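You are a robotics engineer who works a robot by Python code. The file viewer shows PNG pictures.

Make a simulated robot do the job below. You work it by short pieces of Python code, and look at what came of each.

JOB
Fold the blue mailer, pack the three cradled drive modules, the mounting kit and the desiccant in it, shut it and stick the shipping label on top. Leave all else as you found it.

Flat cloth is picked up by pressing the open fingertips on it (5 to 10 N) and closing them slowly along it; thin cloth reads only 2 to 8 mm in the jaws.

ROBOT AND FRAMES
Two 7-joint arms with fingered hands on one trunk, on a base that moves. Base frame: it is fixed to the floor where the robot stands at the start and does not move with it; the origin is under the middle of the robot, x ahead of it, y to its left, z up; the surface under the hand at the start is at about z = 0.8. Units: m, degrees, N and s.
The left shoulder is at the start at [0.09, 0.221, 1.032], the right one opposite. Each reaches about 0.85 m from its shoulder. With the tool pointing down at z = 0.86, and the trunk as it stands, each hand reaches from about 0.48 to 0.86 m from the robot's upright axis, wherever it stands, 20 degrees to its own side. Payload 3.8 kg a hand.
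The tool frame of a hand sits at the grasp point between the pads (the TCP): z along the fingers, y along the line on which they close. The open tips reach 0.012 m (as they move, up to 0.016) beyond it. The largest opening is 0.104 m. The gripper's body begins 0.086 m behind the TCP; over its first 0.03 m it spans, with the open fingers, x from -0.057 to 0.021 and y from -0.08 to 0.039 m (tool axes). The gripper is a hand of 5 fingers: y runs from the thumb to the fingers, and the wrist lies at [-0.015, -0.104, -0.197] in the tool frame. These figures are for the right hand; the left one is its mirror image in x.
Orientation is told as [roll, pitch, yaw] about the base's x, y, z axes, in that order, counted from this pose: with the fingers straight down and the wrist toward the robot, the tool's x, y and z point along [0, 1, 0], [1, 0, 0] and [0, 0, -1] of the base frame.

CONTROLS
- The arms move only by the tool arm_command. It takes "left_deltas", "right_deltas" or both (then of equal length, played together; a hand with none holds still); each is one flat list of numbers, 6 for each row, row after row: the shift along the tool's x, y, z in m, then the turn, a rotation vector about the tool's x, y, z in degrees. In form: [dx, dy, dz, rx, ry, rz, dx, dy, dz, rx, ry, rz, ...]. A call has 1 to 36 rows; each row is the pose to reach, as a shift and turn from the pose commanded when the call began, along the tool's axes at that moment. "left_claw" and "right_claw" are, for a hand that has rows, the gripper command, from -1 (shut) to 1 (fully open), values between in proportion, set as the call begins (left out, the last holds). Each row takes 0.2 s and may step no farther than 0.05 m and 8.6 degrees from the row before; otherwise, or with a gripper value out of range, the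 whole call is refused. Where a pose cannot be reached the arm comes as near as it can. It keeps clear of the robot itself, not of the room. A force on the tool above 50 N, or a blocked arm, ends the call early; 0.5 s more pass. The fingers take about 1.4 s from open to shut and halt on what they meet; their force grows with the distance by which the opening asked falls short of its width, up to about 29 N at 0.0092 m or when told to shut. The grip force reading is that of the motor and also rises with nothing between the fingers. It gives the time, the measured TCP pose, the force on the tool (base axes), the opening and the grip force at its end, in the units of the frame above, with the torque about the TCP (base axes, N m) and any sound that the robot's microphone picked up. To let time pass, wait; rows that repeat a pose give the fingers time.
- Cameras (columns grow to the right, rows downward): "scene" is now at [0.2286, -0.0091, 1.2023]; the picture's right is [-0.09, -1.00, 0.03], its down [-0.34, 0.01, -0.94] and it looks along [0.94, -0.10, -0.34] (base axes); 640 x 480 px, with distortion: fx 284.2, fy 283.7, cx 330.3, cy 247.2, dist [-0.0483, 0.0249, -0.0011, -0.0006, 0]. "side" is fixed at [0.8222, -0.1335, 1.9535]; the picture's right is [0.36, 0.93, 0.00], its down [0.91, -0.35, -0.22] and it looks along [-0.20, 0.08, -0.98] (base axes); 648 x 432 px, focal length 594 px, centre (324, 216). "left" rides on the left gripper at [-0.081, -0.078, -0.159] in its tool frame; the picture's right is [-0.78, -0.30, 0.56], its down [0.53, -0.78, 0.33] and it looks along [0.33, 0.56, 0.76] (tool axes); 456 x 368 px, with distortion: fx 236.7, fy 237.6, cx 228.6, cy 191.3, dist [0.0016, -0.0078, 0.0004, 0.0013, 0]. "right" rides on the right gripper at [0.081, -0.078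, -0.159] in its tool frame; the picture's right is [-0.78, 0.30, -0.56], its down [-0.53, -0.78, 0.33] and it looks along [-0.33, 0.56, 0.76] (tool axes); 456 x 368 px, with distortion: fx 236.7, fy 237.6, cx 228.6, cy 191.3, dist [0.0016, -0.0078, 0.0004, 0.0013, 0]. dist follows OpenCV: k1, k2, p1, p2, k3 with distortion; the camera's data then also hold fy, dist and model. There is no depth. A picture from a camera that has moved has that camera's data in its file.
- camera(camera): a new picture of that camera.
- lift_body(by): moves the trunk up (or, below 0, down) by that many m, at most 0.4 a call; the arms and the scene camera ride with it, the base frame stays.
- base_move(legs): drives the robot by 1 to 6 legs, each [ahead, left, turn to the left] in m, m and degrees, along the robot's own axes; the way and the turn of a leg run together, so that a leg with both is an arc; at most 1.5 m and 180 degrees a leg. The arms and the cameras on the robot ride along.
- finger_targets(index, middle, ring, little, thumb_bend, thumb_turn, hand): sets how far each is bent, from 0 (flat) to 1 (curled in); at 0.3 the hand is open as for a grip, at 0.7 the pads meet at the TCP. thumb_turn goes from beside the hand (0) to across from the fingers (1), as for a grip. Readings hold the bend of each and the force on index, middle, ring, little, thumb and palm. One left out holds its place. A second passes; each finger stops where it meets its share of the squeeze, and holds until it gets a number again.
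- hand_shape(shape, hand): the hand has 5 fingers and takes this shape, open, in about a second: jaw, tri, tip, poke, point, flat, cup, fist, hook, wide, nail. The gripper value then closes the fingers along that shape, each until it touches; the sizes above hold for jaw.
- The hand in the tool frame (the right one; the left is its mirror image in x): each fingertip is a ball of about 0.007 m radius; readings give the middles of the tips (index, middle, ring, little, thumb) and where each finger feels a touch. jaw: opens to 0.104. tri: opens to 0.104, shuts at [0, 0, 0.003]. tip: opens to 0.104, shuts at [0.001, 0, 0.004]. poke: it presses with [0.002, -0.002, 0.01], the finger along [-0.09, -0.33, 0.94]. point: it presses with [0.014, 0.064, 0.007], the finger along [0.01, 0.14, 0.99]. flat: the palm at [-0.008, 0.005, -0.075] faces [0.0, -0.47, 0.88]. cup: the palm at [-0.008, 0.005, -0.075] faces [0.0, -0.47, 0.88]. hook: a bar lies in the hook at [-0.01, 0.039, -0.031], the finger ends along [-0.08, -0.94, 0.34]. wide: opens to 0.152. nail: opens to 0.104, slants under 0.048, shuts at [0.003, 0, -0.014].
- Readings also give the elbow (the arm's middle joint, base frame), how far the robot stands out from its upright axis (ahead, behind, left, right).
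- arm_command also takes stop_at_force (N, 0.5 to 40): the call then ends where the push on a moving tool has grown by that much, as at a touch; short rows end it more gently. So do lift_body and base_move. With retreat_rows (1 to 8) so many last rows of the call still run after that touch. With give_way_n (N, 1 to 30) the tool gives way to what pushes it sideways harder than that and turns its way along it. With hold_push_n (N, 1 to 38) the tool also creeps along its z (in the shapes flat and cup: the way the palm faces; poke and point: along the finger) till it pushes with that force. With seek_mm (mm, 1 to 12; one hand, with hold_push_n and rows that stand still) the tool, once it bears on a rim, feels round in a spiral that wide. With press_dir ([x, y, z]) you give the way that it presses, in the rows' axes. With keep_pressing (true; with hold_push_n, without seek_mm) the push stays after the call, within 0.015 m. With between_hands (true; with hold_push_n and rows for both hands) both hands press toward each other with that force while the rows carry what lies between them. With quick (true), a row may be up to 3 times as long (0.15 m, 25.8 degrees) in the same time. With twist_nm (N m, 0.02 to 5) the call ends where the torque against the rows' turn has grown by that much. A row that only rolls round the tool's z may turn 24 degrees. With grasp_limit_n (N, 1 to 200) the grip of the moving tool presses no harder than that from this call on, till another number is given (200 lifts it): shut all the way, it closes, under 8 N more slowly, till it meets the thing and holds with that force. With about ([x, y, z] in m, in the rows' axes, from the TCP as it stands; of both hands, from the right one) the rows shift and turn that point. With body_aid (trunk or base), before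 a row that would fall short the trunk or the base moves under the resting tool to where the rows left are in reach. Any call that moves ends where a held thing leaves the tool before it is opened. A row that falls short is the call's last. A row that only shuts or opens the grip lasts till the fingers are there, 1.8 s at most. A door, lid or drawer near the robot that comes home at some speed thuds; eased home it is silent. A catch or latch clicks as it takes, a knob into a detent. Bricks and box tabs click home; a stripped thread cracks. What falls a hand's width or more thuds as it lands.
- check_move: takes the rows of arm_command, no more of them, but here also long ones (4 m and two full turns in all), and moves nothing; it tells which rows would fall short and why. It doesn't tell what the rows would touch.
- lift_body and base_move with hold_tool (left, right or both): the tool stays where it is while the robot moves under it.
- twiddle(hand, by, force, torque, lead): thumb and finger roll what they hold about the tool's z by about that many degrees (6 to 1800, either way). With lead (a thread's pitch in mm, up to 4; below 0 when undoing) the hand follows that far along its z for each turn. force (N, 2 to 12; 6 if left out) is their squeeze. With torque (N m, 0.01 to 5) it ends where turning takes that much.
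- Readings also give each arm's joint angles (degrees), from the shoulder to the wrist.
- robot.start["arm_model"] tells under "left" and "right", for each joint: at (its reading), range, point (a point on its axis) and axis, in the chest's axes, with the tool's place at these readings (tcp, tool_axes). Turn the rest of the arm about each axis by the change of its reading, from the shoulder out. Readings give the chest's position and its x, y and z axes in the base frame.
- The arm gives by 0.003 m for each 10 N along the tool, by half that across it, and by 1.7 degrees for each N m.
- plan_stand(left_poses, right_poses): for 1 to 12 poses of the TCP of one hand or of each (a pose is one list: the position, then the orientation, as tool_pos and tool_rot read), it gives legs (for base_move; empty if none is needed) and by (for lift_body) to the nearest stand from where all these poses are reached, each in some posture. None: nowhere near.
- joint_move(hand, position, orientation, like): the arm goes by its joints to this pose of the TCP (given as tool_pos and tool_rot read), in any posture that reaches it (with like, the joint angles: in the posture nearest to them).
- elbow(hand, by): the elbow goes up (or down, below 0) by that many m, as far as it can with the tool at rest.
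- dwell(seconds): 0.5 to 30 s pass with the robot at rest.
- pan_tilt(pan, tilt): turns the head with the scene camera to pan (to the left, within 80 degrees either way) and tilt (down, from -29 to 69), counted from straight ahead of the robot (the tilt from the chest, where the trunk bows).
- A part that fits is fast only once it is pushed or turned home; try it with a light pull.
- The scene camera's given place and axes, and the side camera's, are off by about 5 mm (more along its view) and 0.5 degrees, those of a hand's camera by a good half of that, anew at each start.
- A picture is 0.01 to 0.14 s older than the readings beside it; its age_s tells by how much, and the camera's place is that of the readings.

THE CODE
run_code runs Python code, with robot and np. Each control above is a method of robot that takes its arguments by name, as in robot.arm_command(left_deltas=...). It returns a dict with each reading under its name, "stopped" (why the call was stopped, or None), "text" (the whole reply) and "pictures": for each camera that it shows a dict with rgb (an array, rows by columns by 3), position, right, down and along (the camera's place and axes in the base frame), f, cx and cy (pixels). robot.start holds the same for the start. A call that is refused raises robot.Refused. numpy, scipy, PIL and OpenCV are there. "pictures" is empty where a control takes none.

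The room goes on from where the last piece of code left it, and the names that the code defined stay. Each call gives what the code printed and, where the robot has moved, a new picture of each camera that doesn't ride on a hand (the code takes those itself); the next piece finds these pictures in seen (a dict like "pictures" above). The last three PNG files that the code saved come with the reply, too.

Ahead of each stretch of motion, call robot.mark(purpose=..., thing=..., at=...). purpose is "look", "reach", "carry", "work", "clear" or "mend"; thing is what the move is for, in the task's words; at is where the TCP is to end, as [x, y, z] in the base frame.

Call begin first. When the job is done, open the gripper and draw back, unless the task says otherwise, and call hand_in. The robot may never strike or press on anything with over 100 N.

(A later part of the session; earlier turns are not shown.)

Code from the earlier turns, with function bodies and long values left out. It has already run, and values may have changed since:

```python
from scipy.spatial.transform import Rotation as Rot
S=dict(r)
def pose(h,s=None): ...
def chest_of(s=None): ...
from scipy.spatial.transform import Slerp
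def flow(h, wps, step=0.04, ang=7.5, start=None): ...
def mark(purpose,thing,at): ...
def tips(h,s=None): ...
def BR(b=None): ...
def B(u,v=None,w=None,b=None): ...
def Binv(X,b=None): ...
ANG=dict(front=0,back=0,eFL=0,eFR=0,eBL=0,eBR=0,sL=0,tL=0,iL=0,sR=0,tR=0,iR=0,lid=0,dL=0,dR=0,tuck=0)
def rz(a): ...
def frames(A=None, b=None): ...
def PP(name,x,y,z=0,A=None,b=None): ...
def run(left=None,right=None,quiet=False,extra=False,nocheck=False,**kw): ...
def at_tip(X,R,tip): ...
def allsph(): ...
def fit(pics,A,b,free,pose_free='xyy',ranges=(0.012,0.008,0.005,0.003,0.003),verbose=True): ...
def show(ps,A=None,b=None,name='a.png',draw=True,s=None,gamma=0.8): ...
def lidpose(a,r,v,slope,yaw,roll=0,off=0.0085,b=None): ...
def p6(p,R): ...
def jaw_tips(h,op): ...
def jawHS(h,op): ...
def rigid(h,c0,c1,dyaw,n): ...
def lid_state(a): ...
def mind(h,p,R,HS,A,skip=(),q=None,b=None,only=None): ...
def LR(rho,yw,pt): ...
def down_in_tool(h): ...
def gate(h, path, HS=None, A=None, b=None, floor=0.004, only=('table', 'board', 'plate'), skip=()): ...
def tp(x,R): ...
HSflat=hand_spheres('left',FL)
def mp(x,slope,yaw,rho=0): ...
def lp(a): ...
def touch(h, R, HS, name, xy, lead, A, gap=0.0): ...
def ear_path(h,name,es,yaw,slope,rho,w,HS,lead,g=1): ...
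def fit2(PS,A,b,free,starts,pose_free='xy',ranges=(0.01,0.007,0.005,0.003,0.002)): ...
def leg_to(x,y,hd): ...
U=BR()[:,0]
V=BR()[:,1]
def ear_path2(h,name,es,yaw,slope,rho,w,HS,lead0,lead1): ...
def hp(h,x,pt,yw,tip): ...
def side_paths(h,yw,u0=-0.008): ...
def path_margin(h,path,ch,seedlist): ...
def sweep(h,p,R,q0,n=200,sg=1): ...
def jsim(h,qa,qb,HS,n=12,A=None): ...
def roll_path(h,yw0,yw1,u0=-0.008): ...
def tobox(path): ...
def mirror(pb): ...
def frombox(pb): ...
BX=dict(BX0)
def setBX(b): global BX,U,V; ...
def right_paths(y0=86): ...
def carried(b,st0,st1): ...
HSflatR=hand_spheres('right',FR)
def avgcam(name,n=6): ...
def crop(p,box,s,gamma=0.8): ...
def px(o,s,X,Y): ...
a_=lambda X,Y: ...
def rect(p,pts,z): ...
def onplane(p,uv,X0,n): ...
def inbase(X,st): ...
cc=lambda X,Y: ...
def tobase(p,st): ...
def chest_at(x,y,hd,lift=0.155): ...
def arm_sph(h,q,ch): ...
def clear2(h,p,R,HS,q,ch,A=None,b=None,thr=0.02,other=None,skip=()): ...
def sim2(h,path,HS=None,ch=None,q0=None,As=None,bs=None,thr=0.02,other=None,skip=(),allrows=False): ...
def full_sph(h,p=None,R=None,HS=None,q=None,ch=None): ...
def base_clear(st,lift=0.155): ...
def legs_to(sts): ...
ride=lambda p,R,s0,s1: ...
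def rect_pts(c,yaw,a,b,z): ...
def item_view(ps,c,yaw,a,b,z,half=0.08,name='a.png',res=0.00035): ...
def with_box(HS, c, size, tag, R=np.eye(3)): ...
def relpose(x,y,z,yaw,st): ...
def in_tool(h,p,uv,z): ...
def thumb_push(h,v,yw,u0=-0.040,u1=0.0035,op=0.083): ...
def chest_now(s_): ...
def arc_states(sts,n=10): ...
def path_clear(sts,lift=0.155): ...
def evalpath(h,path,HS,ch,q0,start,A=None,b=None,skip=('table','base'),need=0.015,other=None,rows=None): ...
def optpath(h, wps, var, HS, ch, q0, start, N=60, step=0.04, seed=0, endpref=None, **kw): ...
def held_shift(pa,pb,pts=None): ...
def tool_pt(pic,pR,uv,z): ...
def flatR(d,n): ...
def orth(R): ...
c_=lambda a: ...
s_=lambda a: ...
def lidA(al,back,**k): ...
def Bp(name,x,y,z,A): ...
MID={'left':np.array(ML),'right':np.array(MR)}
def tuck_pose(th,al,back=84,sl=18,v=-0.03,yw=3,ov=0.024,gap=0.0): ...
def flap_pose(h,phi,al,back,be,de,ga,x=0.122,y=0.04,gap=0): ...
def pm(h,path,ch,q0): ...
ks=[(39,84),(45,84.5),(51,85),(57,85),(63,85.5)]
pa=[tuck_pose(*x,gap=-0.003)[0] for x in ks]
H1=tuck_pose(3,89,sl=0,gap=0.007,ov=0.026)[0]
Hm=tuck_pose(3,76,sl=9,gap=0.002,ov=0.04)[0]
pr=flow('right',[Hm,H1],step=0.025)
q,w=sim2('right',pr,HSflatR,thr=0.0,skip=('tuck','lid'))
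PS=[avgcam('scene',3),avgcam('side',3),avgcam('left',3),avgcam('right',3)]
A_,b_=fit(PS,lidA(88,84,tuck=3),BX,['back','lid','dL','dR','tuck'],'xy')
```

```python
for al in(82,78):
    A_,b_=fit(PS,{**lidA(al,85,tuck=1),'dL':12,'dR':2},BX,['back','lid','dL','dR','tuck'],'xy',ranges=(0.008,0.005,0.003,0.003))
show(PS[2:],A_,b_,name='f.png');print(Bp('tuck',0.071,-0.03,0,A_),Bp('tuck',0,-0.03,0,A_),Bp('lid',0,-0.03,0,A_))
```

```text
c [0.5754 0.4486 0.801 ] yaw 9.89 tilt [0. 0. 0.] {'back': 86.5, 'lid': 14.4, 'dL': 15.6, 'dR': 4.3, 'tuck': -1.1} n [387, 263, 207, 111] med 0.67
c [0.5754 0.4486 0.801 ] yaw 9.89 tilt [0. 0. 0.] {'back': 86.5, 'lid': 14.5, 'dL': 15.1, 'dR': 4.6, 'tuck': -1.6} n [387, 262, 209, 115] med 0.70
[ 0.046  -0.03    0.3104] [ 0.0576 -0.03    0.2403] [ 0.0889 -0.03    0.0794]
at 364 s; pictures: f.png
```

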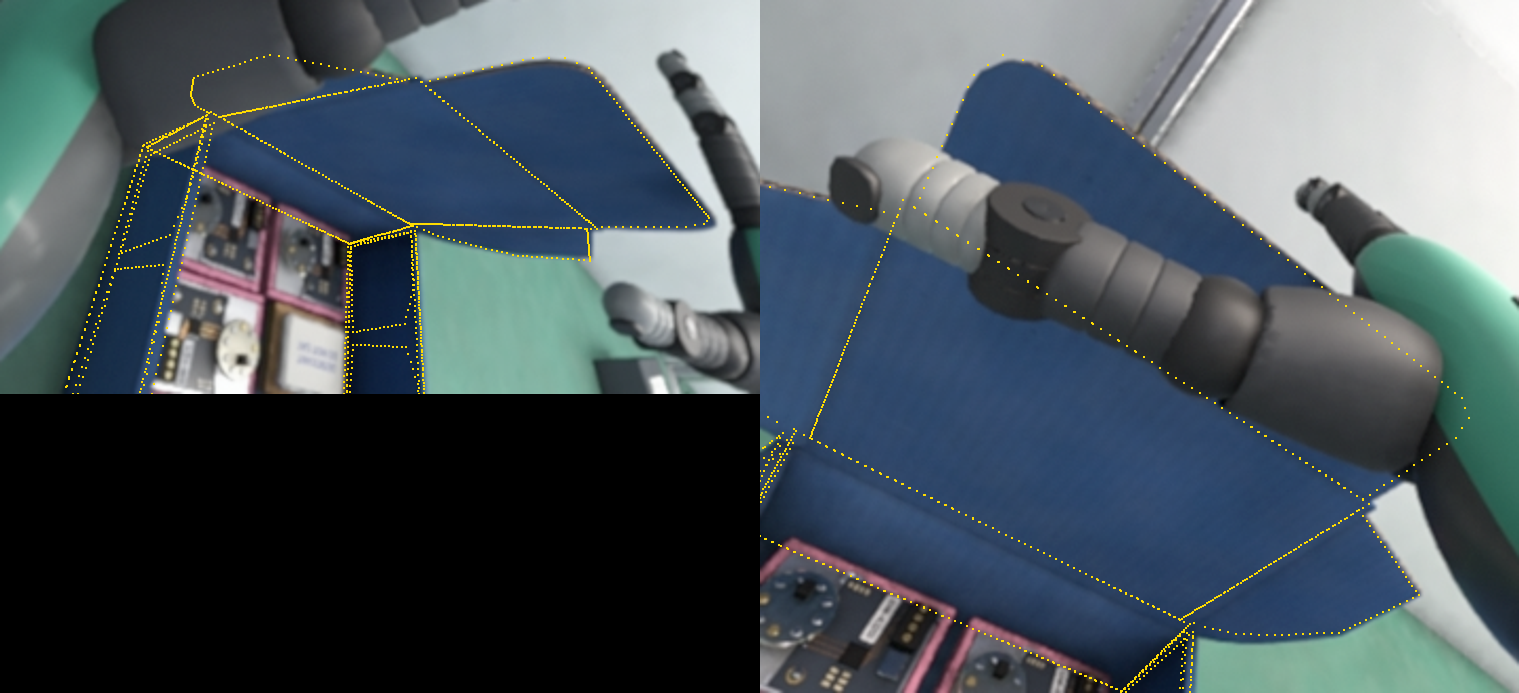

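```python
setBX(b_);ANG.update({'back':86.5,'lid':14.4,'dL':15,'dR':4,'tuck':0})
def tuck_pose(th,al,back=86.5,sl=-8,v=-0.02,yw=2,ov=0.024,gap=0.0):
    A=lidA(al,back,tuck=th);E=Bp('tuck',0.071,v,0,A)
    d=rz(yw)@np.array([c_(sl),0,-s_(sl)]);n=rz(yw)@np.array([-s_(sl),0,-c_(sl)]);R=orth(flatR(d,n))
    tip=E+d*ov-n*(0.0075+gap)
    return (at_tip(B(tip),R,MID['right']),R),A
d_=rz(-17)@np.array([c_(15),0,-s_(15)]);RS=orth(flatR(d_,rz(-17)@np.array([0,-1.,0])))
tipS=Bp('dL',0.010,-0.133,0.0085,lidA(81,86.5));ST=(at_tip(B(tipS),RS,MID['left']),RS);print(tipS,Binv(tips('left')[1]))
pl=flow('left',[(ST[0]-0.045*U+0.045*V,RS),(ST[0]-0.022*U+0.004*V,RS),ST],step=0.025)
H1=tuck_pose(0,81,gap=0.005)[0];pr=flow('right',[H1],step=0.015)
qr,_=sim2('right',pr,HSflatR,thr=0.01);oR=full_sph('right',*H1,HSflatR,qr)
ql,_=sim2('left',pl,HSflat,thr=0.015,other=oR);oL=full_sph('left',*ST,HSflat,ql)
TK=[(0,81,86.5,-8),(6,81,86.5,-8),(12,81,86.5,-9),(20,83,86,-10),(28,86,85.5,-12),(36,89,85,-14),(45,91,85,-17),(55,92,85,-20),(65,93,85,-23),(75,93,85,-26),(85,93,85,-28),(95,93,85,-30)]
pp=[tuck_pose(*x) for x in TK]
q,_=sim2('right',[x[0] for x in pp],HSflatR,q0=qr,As=[x[1] for x in pp],thr=0.012,other=oL,allrows=True)
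for x in pp[::3]: print(clear2('left',*ST,HSflat,ql,chest_of(),x[1],None,0.02))
```

```text
[0.0575 0.125  0.209 ] [0.1015 0.2326 0.2024]
r 0 [0.601 0.437 1.047] e0 j6:44 el [0.31 0.07 1.06] ring1-tuck:5
r 1 [0.587 0.44  1.041] e0 j6:42 el [0.31 0.07 1.05] little3-tuck:1
l 6 [0.509 0.513 1.04 ] e0 j4:31 el [0.06 0.75 0.91] thumb1-OTHER_thumb3:36
l 7 [0.532 0.513 1.04 ] e0 j4:36 el [0.08 0.74 0.92] middle3-lid:2 index3-tuck:7 middle3-dL:-4 thumb1-OTHER_thumb3:23
r 0 [0.588 0.44  1.036] e0 j6:43 el [0.31 0.07 1.04] ring3-tuck:-2 thumb3-OTHER_thumb1:25
r 1 [0.581 0.439 1.034] e0 j6:42 el [0.31 0.06 1.04] ring3-tuck:-2 thumb3-OTHER_thumb1:24
r 2 [0.575 0.438 1.031] e0 j4:41 el [0.3  0.06 1.04] ring3-tuck:-2 thumb3-OTHER_thumb1:24
r 3 [0.576 0.438 1.029] e0 j4:41 el [0.3  0.06 1.04] ring3-tuck:-2 thumb3-OTHER_thumb1:25
r 4 [0.583 0.439 1.025] e0 j4:42 el [0.3  0.06 1.03] ring3-tuck:-2 thumb3-OTHER_thumb1:26
r 5 [0.59  0.44  1.021] e0 j4:43 el [0.3  0.06 1.03] ring3-tuck:-2 thumb3-OTHER_thumb1:28
r 6 [0.593 0.441 1.013] e0 j4:44 el [0.3  0.06 1.02] ring3-tuck:-2 thumb3-OTHER_thumb1:33
r 7 [0.593 0.441 1.004] e0 j4:44 el [0.3  0.06 1.01] ring3-tuck:-2 thumb3-OTHER_thumb1:40
r 8 [0.594 0.442 0.993] e0 j4:46 el [0.3  0.06 1.  ] ring3-tuck:-2
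r 9 [0.593 0.442 0.981] e0 j6:47 el [0.29 0.06 1.  ] ring3-tuck:-2
r 10 [0.594 0.442 0.968] e0 j6:47 el [0.29 0.07 0.99] ring3-tuck:-2
r 11 [0.596 0.442 0.955] e0 j6:47 el [0.29 0.07 0.98] ring3-tuck:-2
{'lid': (np.str_('middle3'), np.float64(0.005027318915180978)), 'tuck': (np.str_('index3'), np.float64(0.010211870115017774)), 'dL': (np.str_('middle3'), np.float64(0.0005889953090541505))}
{'lid': (np.str_('middle3'), np.float64(0.009688119630753143)), 'tuck': (np.str_('index3'), np.float64(0.015024582619916207)), 'dL': (np.str_('middle3'), np.float64(0.005716042768169063))}
{}
{'tuck': (np.str_('index3'), np.float64(0.0186247534158127))}
at 364 s; pictures: none, as the robot has not moved
```

```python
ST=(ST[0]+0.002*V,RS)
pl=flow('left',[(ST[0]-0.03*U+0.075*V,RS),(ST[0]-0.045*U+0.035*V,RS),(ST[0]-0.022*U+0.004*V,RS),ST],step=0.028)
H1=tuck_pose(0,81,gap=0.009)[0]
ql,_=sim2('left',pl,HSflat,thr=0.015,other=oR)
mark('mend','tuck flap of the mailer',H1[0])
r=run(left=pl,right=[H1]);print(S['left_finger forces'],S['left_touch'])
r=run(right=[tuck_pose(0,81,gap=-0.005)[0]],stop_at_force=2);print(S['right_finger forces'],S['right_touch'],Binv(tips('right')[1]),Binv(pp[0][0][0]+pp[0][0][1]@MID['right']))
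PS=[avgcam('scene',3),avgcam('side',3),avgcam('left',3),avgcam('right',3)]
A_,b_=fit(PS,{**lidA(81,86,tuck=0),'dL':12,'dR':4},BX,['back','lid','dL','dR','tuck'],'xy',ranges=(0.008,0.005,0.003,0.003))
show(PS[2:],A_,b_,name='f.png')
```

```text
l 6 [0.532 0.515 1.04 ] e0 j4:36 el [0.08 0.74 0.92] middle3-lid:3 index3-tuck:9 middle3-dL:-4 thumb1-OTHER_thumb3:25
t 365.6 stopped: None
  > left joints allow a turn about the tool's z of: [30.0, -130.0]
  > right joints allow a turn about the tool's z of: [110.0, -210.0]
  left [0.5314, 0.5162, 1.039] [-81.2, 12.3, 29.4] F [-0.3, -0.2, -0.5] T [0.0, 0.01, 0.0] op 0.1518 g 0.1 ff [0.0, 0.1, 0.0, 0.0, 0.0, 0.0] q [46.2, 34.6, -23.2, 108.2, 51.5, -46.9, 94.2]
  right [0.588, 0.4393, 1.0451] [0.4, -44.0, 11.8] F [-0.9, 0.3, 0.3] T [-0.02, 0.02, 0.0] op 0.1522 g 0.1 ff [0.0, 0.1, 0.0, 0.1, 0.0, 0.0] q [87.0, 26.1, -72.1, 100.5, 3.5, -72.5, 73.1]
[0.0, 0.1, 0.0, 0.0, 0.0, 0.0] [None, None, None, None, [-0.0011, -0.0442, 0.0003]]
t 367.0 stopped: stopped in row 1 (right hand): the force on the tool changed by as much as was asked; the commanded pose now lies on the row's line, as far along as the tool got
  > right joints allow a turn about the tool's z of: [110.0, -220.0]
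  > stopped in row 1 (right hand): the force on the tool changed by as much as was asked; the commanded pose now lies on the row's line, as far along as the tool got
  right [0.5878, 0.4382, 1.0361] [0.1, -44.0, 11.7] F [-0.3, -0.8, 3.2] T [0.07, -0.14, 0.02] op 0.1514 g 1.5 ff [2.7, 0.0, 0.0, 0.1, 0.1, 0.0] q [86.3, 26.1, -73.1, 100.2, 2.3, -72.4, 74.2]
[2.7, 0.0, 0.0, 0.1, 0.1, 0.0] [[0.0121, 0.0897, -0.0214], None, None, None, None] [ 0.0729 -0.0215  0.3234] [ 0.0749 -0.0192  0.3222]
c [0.5744 0.449  0.801 ] yaw 10.35 tilt [0. 0. 0.] {'back': 86.0, 'lid': 11.6, 'dL': 12.4, 'dR': 5.3, 'tuck': -1.6} n [265, 276, 172, 112] med 0.47
at 367 s; pictures: scene, side, f.png
```

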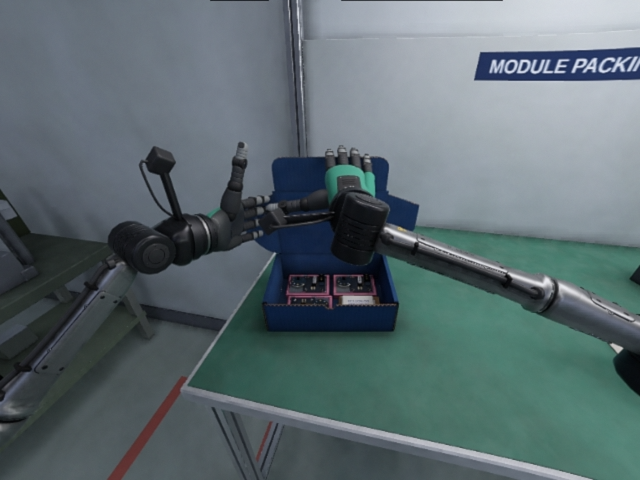

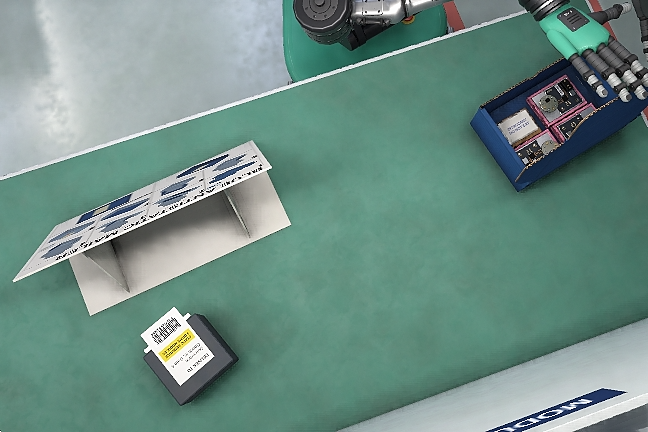

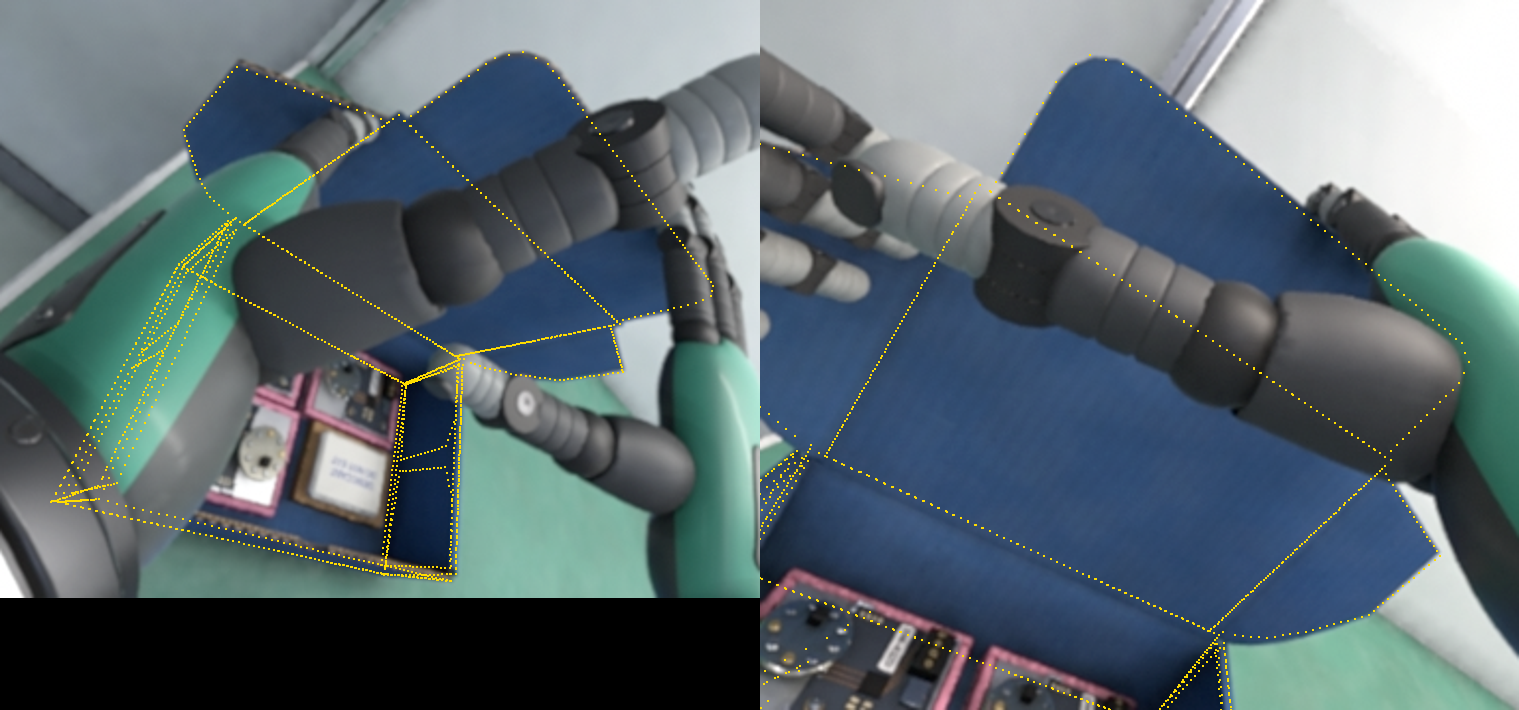

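```python
TK=[(0,82.5,86,-6),(6,82,86,-4),(12,82,86,-4),(18,82.5,86,-6),(24,84,86,-8),(30,86,85.5,-11)]
pa=[tuck_pose(*x,ov=0.018,gap=-0.0035)[0] for x in TK]
mark('work','tuck flap of the mailer',pp[-1][0][0])
r=run(left=[(ST[0]+0.003*U,RS)]*len(pa),right=pa);print(S['right_finger forces'],S['right_touch'],S['left_finger forces'])
PS=[avgcam('scene',3),avgcam('side',3),avgcam('left',3),avgcam('right',3)]
for th,al in((10,80),(28,86)):
    A_,b_=fit(PS,{**lidA(al,86,tuck=th),'dL':12,'dR':4},BX,['back','lid','dL','dR','tuck'],'xy',ranges=(0.008,0.005,0.003,0.003))
show(PS[2:],A_,b_,name='f.png')
```

```text
t 368.7 stopped: None
  > left joints allow a turn about the tool's z of: [30.0, -130.0]
  > right joints allow a turn about the tool's z of: [110.0, -70.0]
  left [0.532, 0.5141, 1.0403] [-81.3, 12.5, 29.5] F [-1.2, 0.0, -0.4] T [-0.08, 0.12, -0.01] op 0.1518 g 0.8 ff [0.1, 2.2, 0.1, 0.0, 0.0, 0.0] q [46.5, 34.0, -23.5, 107.5, 51.0, -46.9, 94.4]
  right [0.5733, 0.4374, 1.0262] [0.2, -47.6, 11.8] F [-0.9, -0.4, 11.1] T [-0.02, -0.54, -0.01] op 0.153 g 6.5 ff [4.3, 1.1, 6.2, 0.0, 0.1, 0.0] q [83.3, 27.3, -74.4, 103.9, -4.7, -73.2, 77.3]
[4.3, 1.1, 6.2, 0.0, 0.1, 0.0] [[0.0109, 0.0922, -0.0237], [-0.0111, 0.0902, -0.0253], [-0.033, 0.09, -0.0254], None, None] [0.1, 2.2, 0.1, 0.0, 0.0, 0.0]
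c [0.579 0.452 0.801] yaw 8.37 tilt [0. 0. 0.] {'back': 86.0, 'lid': 15.2, 'dL': 8.1, 'dR': 2.5, 'tuck': 5.9} n [191, 291, 158, 106] med 0.50
c [0.579 0.452 0.801] yaw 8.35 tilt [0. 0. 0.] {'back': 86.0, 'lid': 15.0, 'dL': 8.3, 'dR': 2.9, 'tuck': 6.6} n [191, 288, 157, 107] med 0.51
at 369 s; pictures: scene, side, f.png
```

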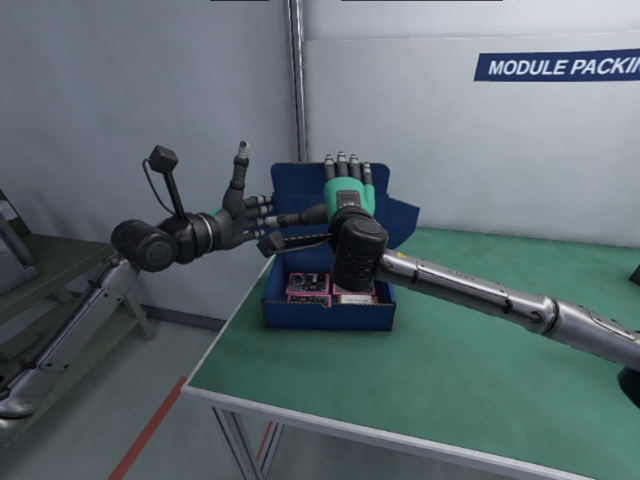

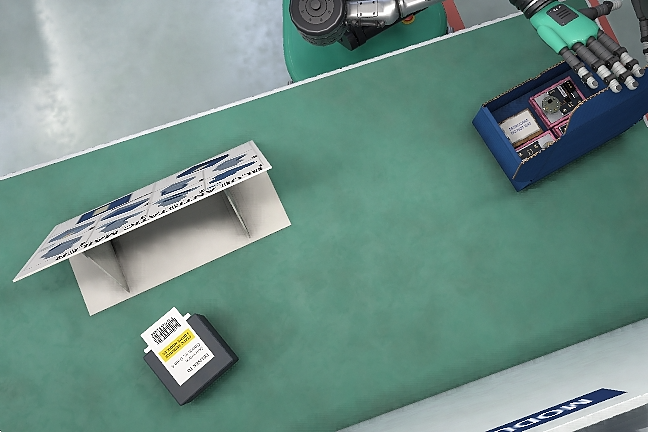

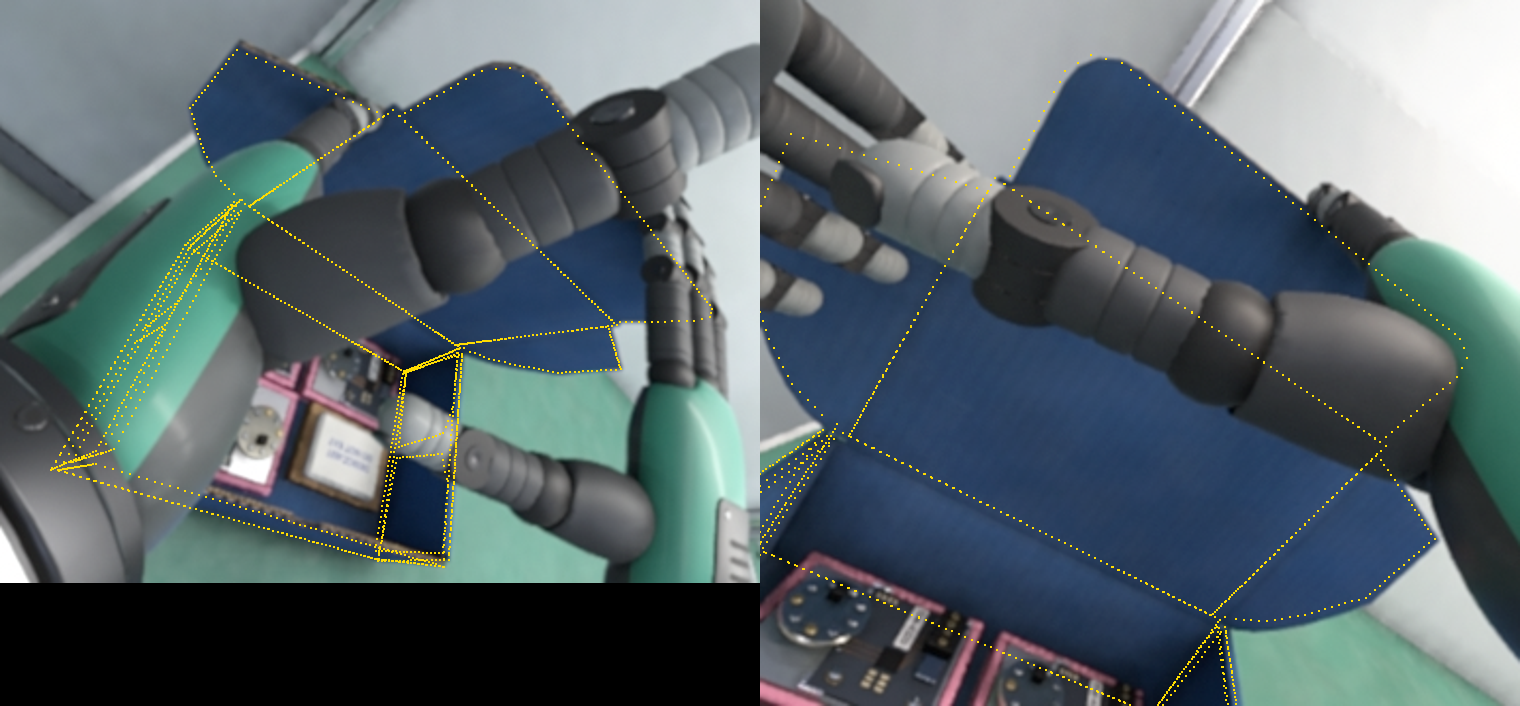

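```python
print(Binv(pose('right')[0]+pose('right')[1]@np.array([-0.0111,0.0902,-0.0253]),b_),Binv(PP('tuck',0.071,-0.02,0,A_,b_),b_))
setBX(b_)
TK=[(34,87,85.5,-11),(40,89,85,-13),(46,90,85,-15),(52,91,85,-17),(58,92,85,-19),(64,92.5,85,-21)]
pa=[tuck_pose(*x,v=-0.023,yw=3.5,ov=0.018,gap=-0.0035)[0] for x in TK]
print([Binv(p_+R_@np.array([-0.0111,0.0902,-0.0253])).round(4).tolist() for p_,R_ in pa])
pL0=pose('left');pl=[pL0,pL0,(pL0[0]-0.004*U,pL0[1]),(pL0[0]-0.008*U,pL0[1]),(pL0[0]-0.012*U,pL0[1]),(pL0[0]-0.016*U,pL0[1])]
r=run(left=pl,right=pa);print(S['right_finger forces'],S['right_touch'],S['left_finger forces'])
PS=[avgcam('scene',3),avgcam('side',3),avgcam('left',3),avgcam('right',3)]
for th,al in((15,80),(55,91)):
    A_,b_=fit(PS,{**lidA(al,86,tuck=th),'dL':12,'dR':4},BX,['back','lid','dL','dR','tuck'],'xy',ranges=(0.008,0.005,0.003,0.003))
show(PS[2:],A_,b_,name='f.png')
```

```text
[ 0.035  -0.0223  0.3088] [ 0.0366 -0.02    0.3079]
[[0.0406, -0.0234, 0.2996], [0.0431, -0.0234, 0.2967], [0.0415, -0.0234, 0.2925], [0.0402, -0.0234, 0.2879], [0.0394, -0.0234, 0.2829], [0.0373, -0.0234, 0.2771]]
t 370.5 stopped: None
  > left joints allow a turn about the tool's z of: [40.0, -120.0]
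  > right joints allow a turn about the tool's z of: [140.0, -100.0]
  left [0.5177, 0.5142, 1.0393] [-81.3, 12.0, 29.5] F [-0.7, 0.8, 0.3] T [0.02, 0.02, 0.0] op 0.1518 g 0.1 ff [0.0, 0.0, 0.0, 0.0, 0.0, 0.1] q [44.0, 35.3, -22.3, 111.3, 50.0, -47.2, 95.9]
  right [0.5901, 0.4404, 0.9829] [-0.7, -55.8, 12.3] F [-1.2, 0.2, 1.8] T [-0.04, -0.15, -0.02] op 0.1516 g 1.4 ff [1.5, 0.0, 1.2, 0.0, 0.1, 0.1] q [77.3, 26.8, -78.6, 99.3, -22.5, -68.3, 87.0]
[1.5, 0.0, 1.2, 0.0, 0.1, 0.1] [[0.013, 0.0897, -0.0237], None, [-0.0317, 0.0882, -0.0262], None, None] [0.0, 0.0, 0.0, 0.0, 0.0, 0.1]
c [0.5799 0.4517 0.801 ] yaw 7.79 tilt [0. 0. 0.] {'back': 83.8, 'lid': 16.2, 'dL': -0.7, 'dR': -7.9, 'tuck': 15.9} n [121, 264, 119, 118] med 0.48
c [0.5795 0.452  0.801 ] yaw 8.17 tilt [0. 0. 0.] {'back': 84.2, 'lid': 2.0, 'dL': 8.4, 'dR': 4.4, 'tuck': 70.3} n [184, 266, 159, 154] med 0.51
at 371 s; pictures: scene, side, f.png
```

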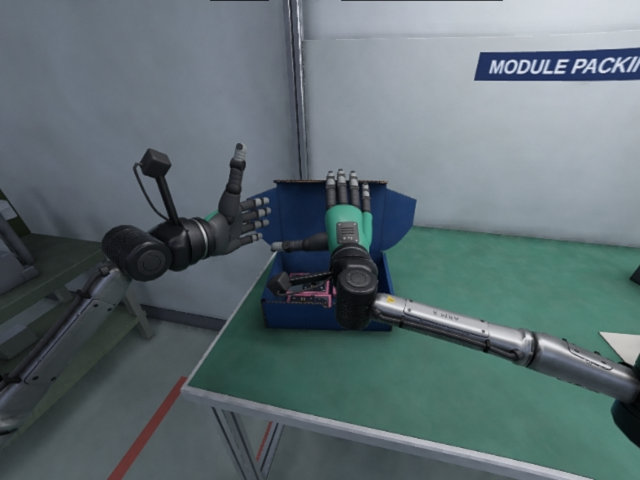

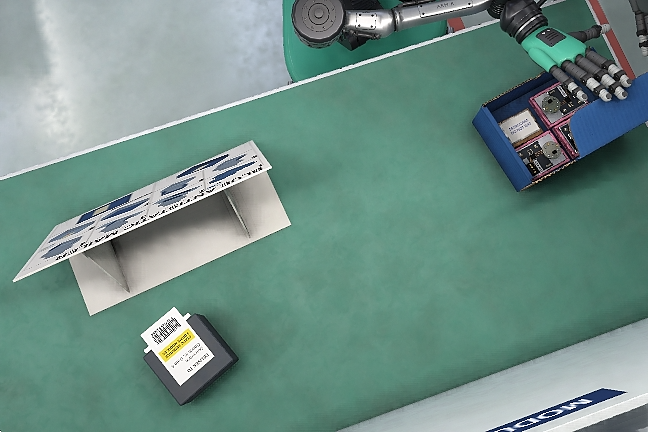

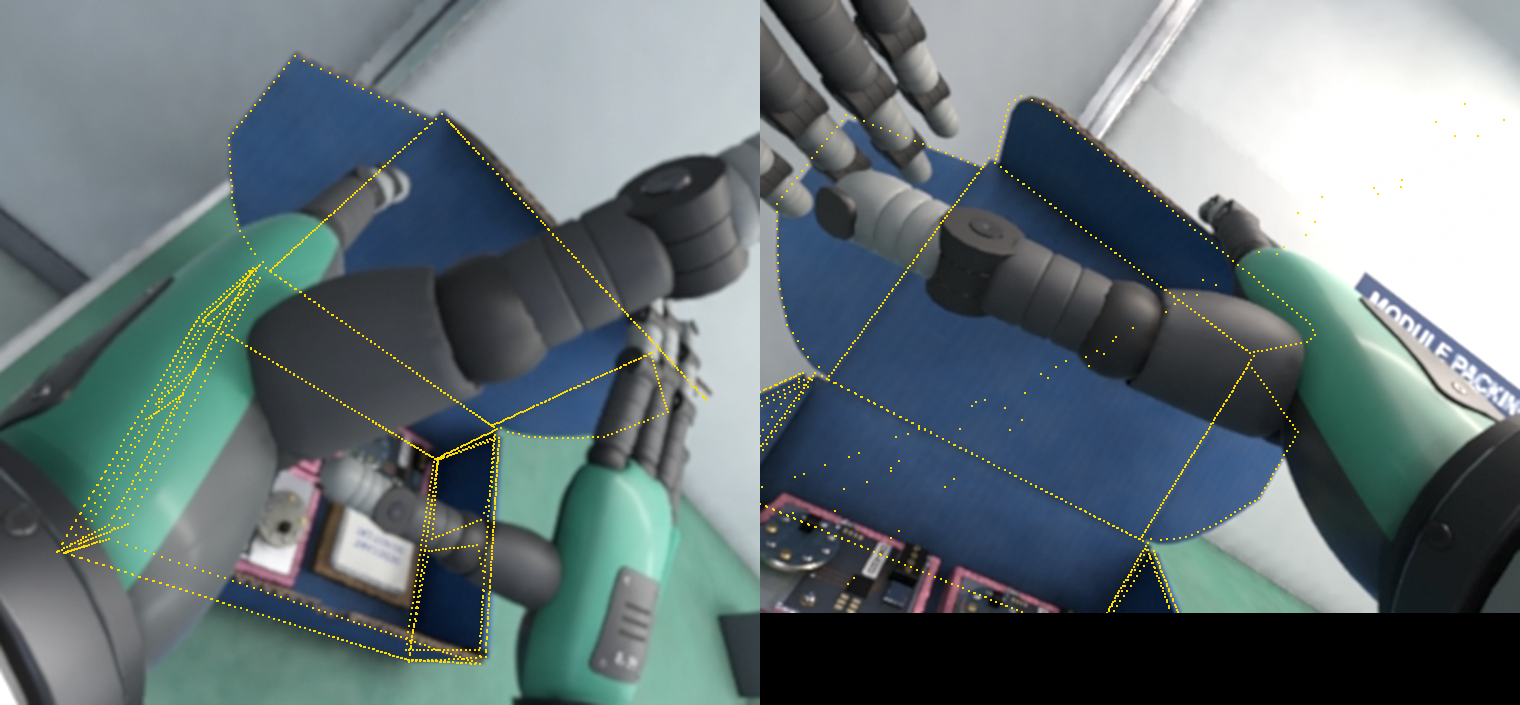

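```python
setBX(b_);ANG.update({'back':84.5,'lid':4,'dL':8.4,'dR':4.4,'tuck':70})
TK=[(76,92,84.5,-22),(83,91,84.5,-22),(90,90,84.5,-22),(96,89,84.5,-22)]
pp=[tuck_pose(*x,v=-0.023,yw=3.5,ov=0.018,gap=-0.001) for x in TK];pa=[x[0] for x in pp]
pL0=pose('left');WL=(pL0[0]-0.012*U+0.10*V+[0,0,-0.005],pL0[1])
pl=flow('left',[(pL0[0]-0.015*U+0.04*V,pL0[1]),WL],step=0.028)
sim2('left',pl,HSflat,As=[x[1] for x in pp][:len(pl)],thr=0.012)
r=run(left=pl,right=pa);print(S['right_finger forces'],S['right_touch'],S['left_finger forces'])
PS=[avgcam('scene',3),avgcam('side',3),avgcam('left',3),avgcam('right',3)]
A_,b_=fit(PS,{**lidA(89,84.5,tuck=96)},BX,['back','lid','dL','dR','tuck'],'xy',ranges=(0.008,0.005,0.003,0.003))
show(PS[2:],A_,b_,name='f.png')
```

```text
l 3 [0.492 0.611 1.034] e0 j4:35 el [0.01 0.78 0.94] 
t 372.9 stopped: None
  > left joints allow a turn about the tool's z of: [160.0, -140.0]
  > right joints allow a turn about the tool's z of: [140.0, -110.0]
  left [0.4958, 0.6101, 1.0355] [-81.3, 12.0, 29.5] F [0.0, -0.1, 0.2] T [-0.01, -0.02, 0.04] op 0.1518 g 0.0 ff [0.0, 0.0, 0.1, 0.0, 0.1, 0.0] q [36.5, 47.2, -11.4, 109.2, 71.6, -43.7, 80.9]
  right [0.572, 0.4369, 0.9463] [0.9, -57.4, 10.9] F [-0.9, 1.0, 2.2] T [0.04, -0.16, -0.01] op 0.1524 g 1.4 ff [0.9, 1.4, 0.0, 0.0, 0.0, 0.0] q [73.4, 27.6, -81.6, 100.8, -29.6, -70.2, 92.4]
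[0.9, 1.4, 0.0, 0.0, 0.0, 0.0] [[0.0105, 0.0867, -0.0241], [-0.0113, 0.0864, -0.0254], None, None, None] [0.0, 0.0, 0.1, 0.0, 0.1, 0.0]
c [0.5791 0.4518 0.801 ] yaw 8.30 tilt [0. 0. 0.] {'back': 83.6, 'lid': 8.3, 'dL': 7.5, 'dR': 3.7, 'tuck': 98.3} n [329, 338, 237, 228] med 0.53
at 373 s; pictures: scene, side, f.png
```

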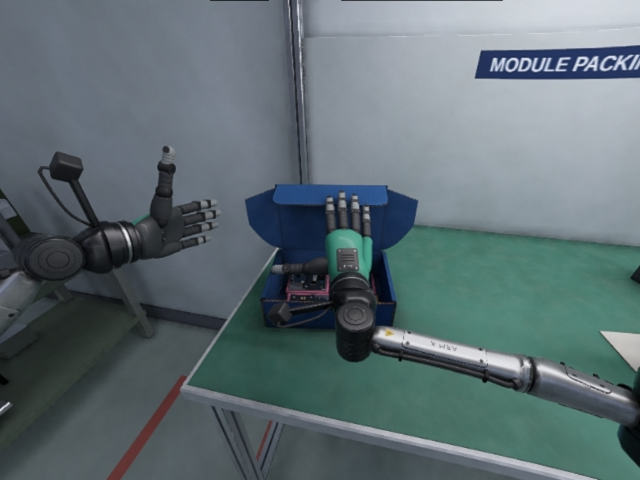

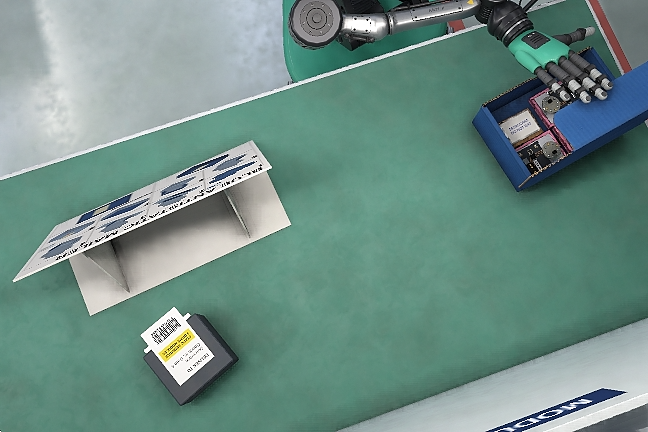

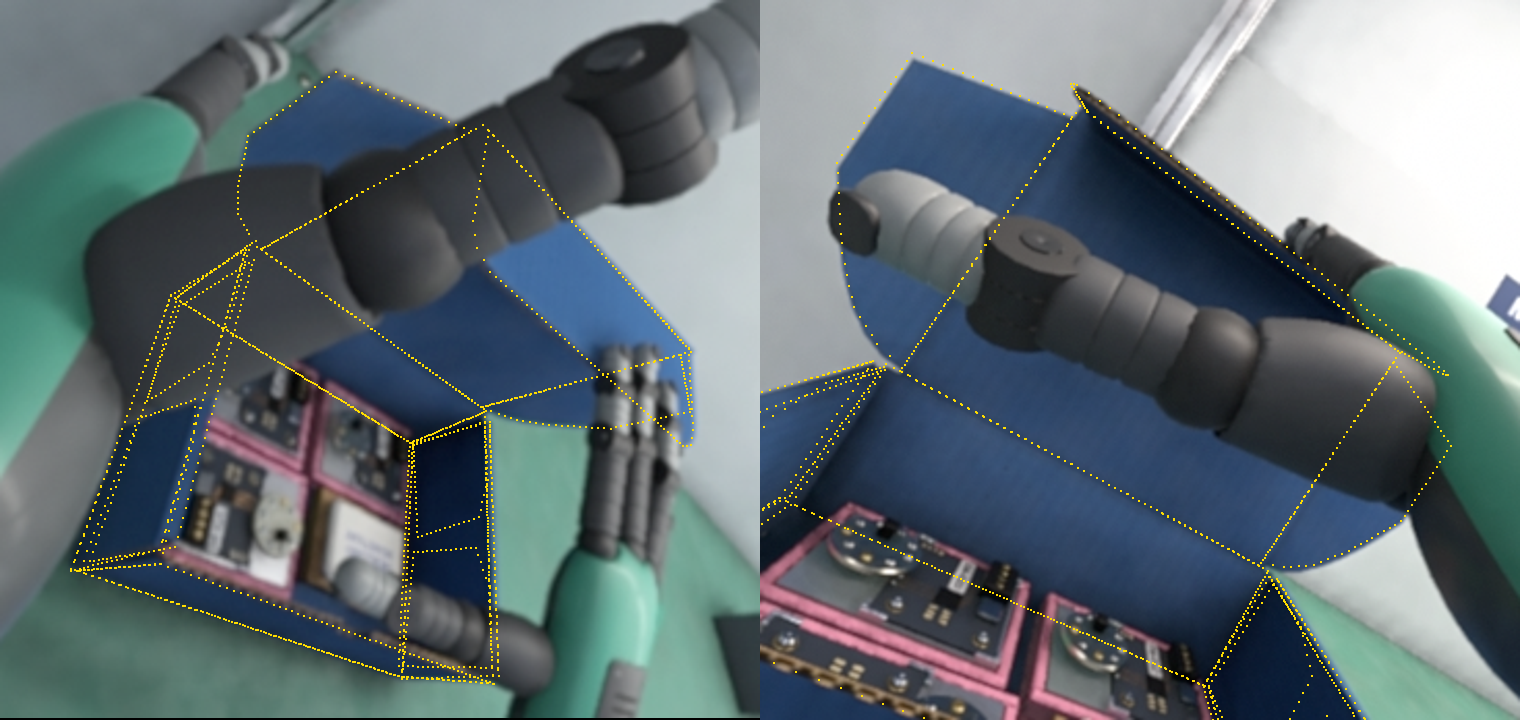

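```python
setBX(b_);ANG.update({'back':84.5,'lid':10,'dL':7.5,'dR':4,'tuck':68})
def flap_pose(h,phi,al,back,be,de,ga,x=0.122,y=0.04,gap=0,th=68):
    g=1 if h=='left' else -1;nm='dL' if g>0 else 'dR';A=lidA(al,back,dL=phi,dR=phi,tuck=th)
    d0=rz(-g*ga)@np.array([c_(be),0,-s_(be)]);n0=rz(-g*ga)@np.array([0,-g,0.]);d=d0*c_(de)+n0*s_(de);n=n0*c_(de)-d0*s_(de);R=orth(flatR(d,n))
    F=frames(A)[nm];nz=BR().T@F[:3,2];o=Binv(F[:3,3])
    t2=Bp(nm,y,-g*x,-0.0085-gap,A)
    ov=(0.069-y)/c_(be);E=Bp(nm,0.069,-g*(x+ov*s_(be)),0,A);t1=E+d*ov-n*(0.0075+gap)
    tip=t1 if (phi<50 or -(t1-o)@nz>0.0085+gap) else t2
    return (at_tip(B(tip),R,MID[h]),R),A
F0={h:flap_pose(h,6,86,84.5,12,0,17,gap=0.02)[0] for h in('left','right')}
p0=pose('right');tR=Binv(tips('right')[1]);print(tR)
def tipose(h,t,R): return (at_tip(B(t),R,MID[h]),R)
Rm=Slerp([0,1],Rot.from_matrix([p0[1],F0['right'][1]]))
pr=flow('right',[tipose('right',tR+[-0.02,-0.012,0.032],Rm(0.04).as_matrix()),tipose('right',(-0.012,-0.12,0.265),Rm(0.4).as_matrix()),tipose('right',(0.035,-0.215,0.225),Rm(0.85).as_matrix()),F0['right']],ang=8.3)
q,w=sim2('right',pr,HSflatR,thr=0.02);print(len(pr),q.round())
pl=flow('left',[(F0['left'][0]-0.02*U+0.015*V,F0['left'][1]),F0['left']],step=0.02);q,w=sim2('left',pl,HSflat,thr=0.015);print(len(pl),q.round())
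```

```text
[ 0.0318 -0.0234  0.2454]
r 0 [0.552 0.428 0.978] e0 j4:36 el [0.28 0.04 0.99] ring3-tuck:-1
r 1 [0.537 0.416 0.988] e0 j4:30 el [0.28 0.02 0.99] ring3-tuck:9
r 2 [0.524 0.404 0.993] e0 j4:25 el [0.27 0.   0.99] middle3-tuck:14
r 3 [0.514 0.392 0.997] e0 j4:21 el [ 0.26 -0.02  0.99] middle3-tuck:16
r 11 [0.584 0.297 1.029] e0 j4:37 el [ 0.21 -0.1   1.03] middle3-dR:17
r 12 [0.621 0.306 1.027] e0 j4:49 el [ 0.23 -0.08  1.04] ring3-dR:17
13 [ 76.  58. -65.  95.  71. -16. 100.]
l 4 [0.578 0.604 1.028] e0 j4:56 el [0.09 0.74 0.93] 
5 [ 51.  35. -20.  88.  75. -42.  66.]
at 373 s; pictures: none, as the robot has not moved
```

```python
mark('reach','dust flaps of the mailer',F0['right'][0])
r=run(left=pl,right=pr)
PS=[avgcam('scene',4),avgcam('side',4),avgcam('left',3),avgcam('right',3)]
for th,al in((60,84),(78,84)):
    A_,b_=fit(PS,{**lidA(al,84.5,tuck=th)},BX,['back','lid','dL','dR','tuck'],'xy',ranges=(0.01,0.006,0.003,0.003))
show(PS[2:],A_,b_,name='f.png');show(PS[:2],A_,b_,name='g.png')
```

```text
t 376.7 stopped: None
  > left joints allow a turn about the tool's z of: [100.0, -100.0]
  > right joints allow a turn about the tool's z of: [110.0, -110.0]
  left [0.5756, 0.6049, 1.0261] [-82.6, 9.6, 27.8] F [-0.1, 0.4, -1.0] T [0.03, 0.0, 0.0] op 0.1518 g 0.1 ff [0.1, 0.0, 0.0, 0.1, 0.1, 0.0] q [50.5, 35.5, -19.5, 88.8, 74.6, -42.1, 66.3]
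  right [0.6227, 0.306, 1.0292] [82.7, 9.7, -10.7] F [0.5, 1.7, 0.4] T [0.01, -0.04, 0.01] op 0.1523 g 0.1 ff [0.0, 0.0, 0.0, 0.1, 0.0, 0.1] q [77.2, 57.7, -66.6, 94.7, 73.1, -15.5, 98.3]
c [0.5788 0.4523 0.801 ] yaw 8.29 tilt [0. 0. 0.] {'back': 83.8, 'lid': 9.7, 'dL': 9.1, 'dR': 2.4, 'tuck': 65.6} n [553, 283, 227, 215] med 0.65
c [0.5788 0.4523 0.801 ] yaw 8.35 tilt [0. 0. 0.] {'back': 83.8, 'lid': 9.7, 'dL': 9.3, 'dR': 2.4, 'tuck': 81.7} n [518, 283, 201, 192] med 0.65
at 377 s; pictures: scene, side, f.png, g.png
```

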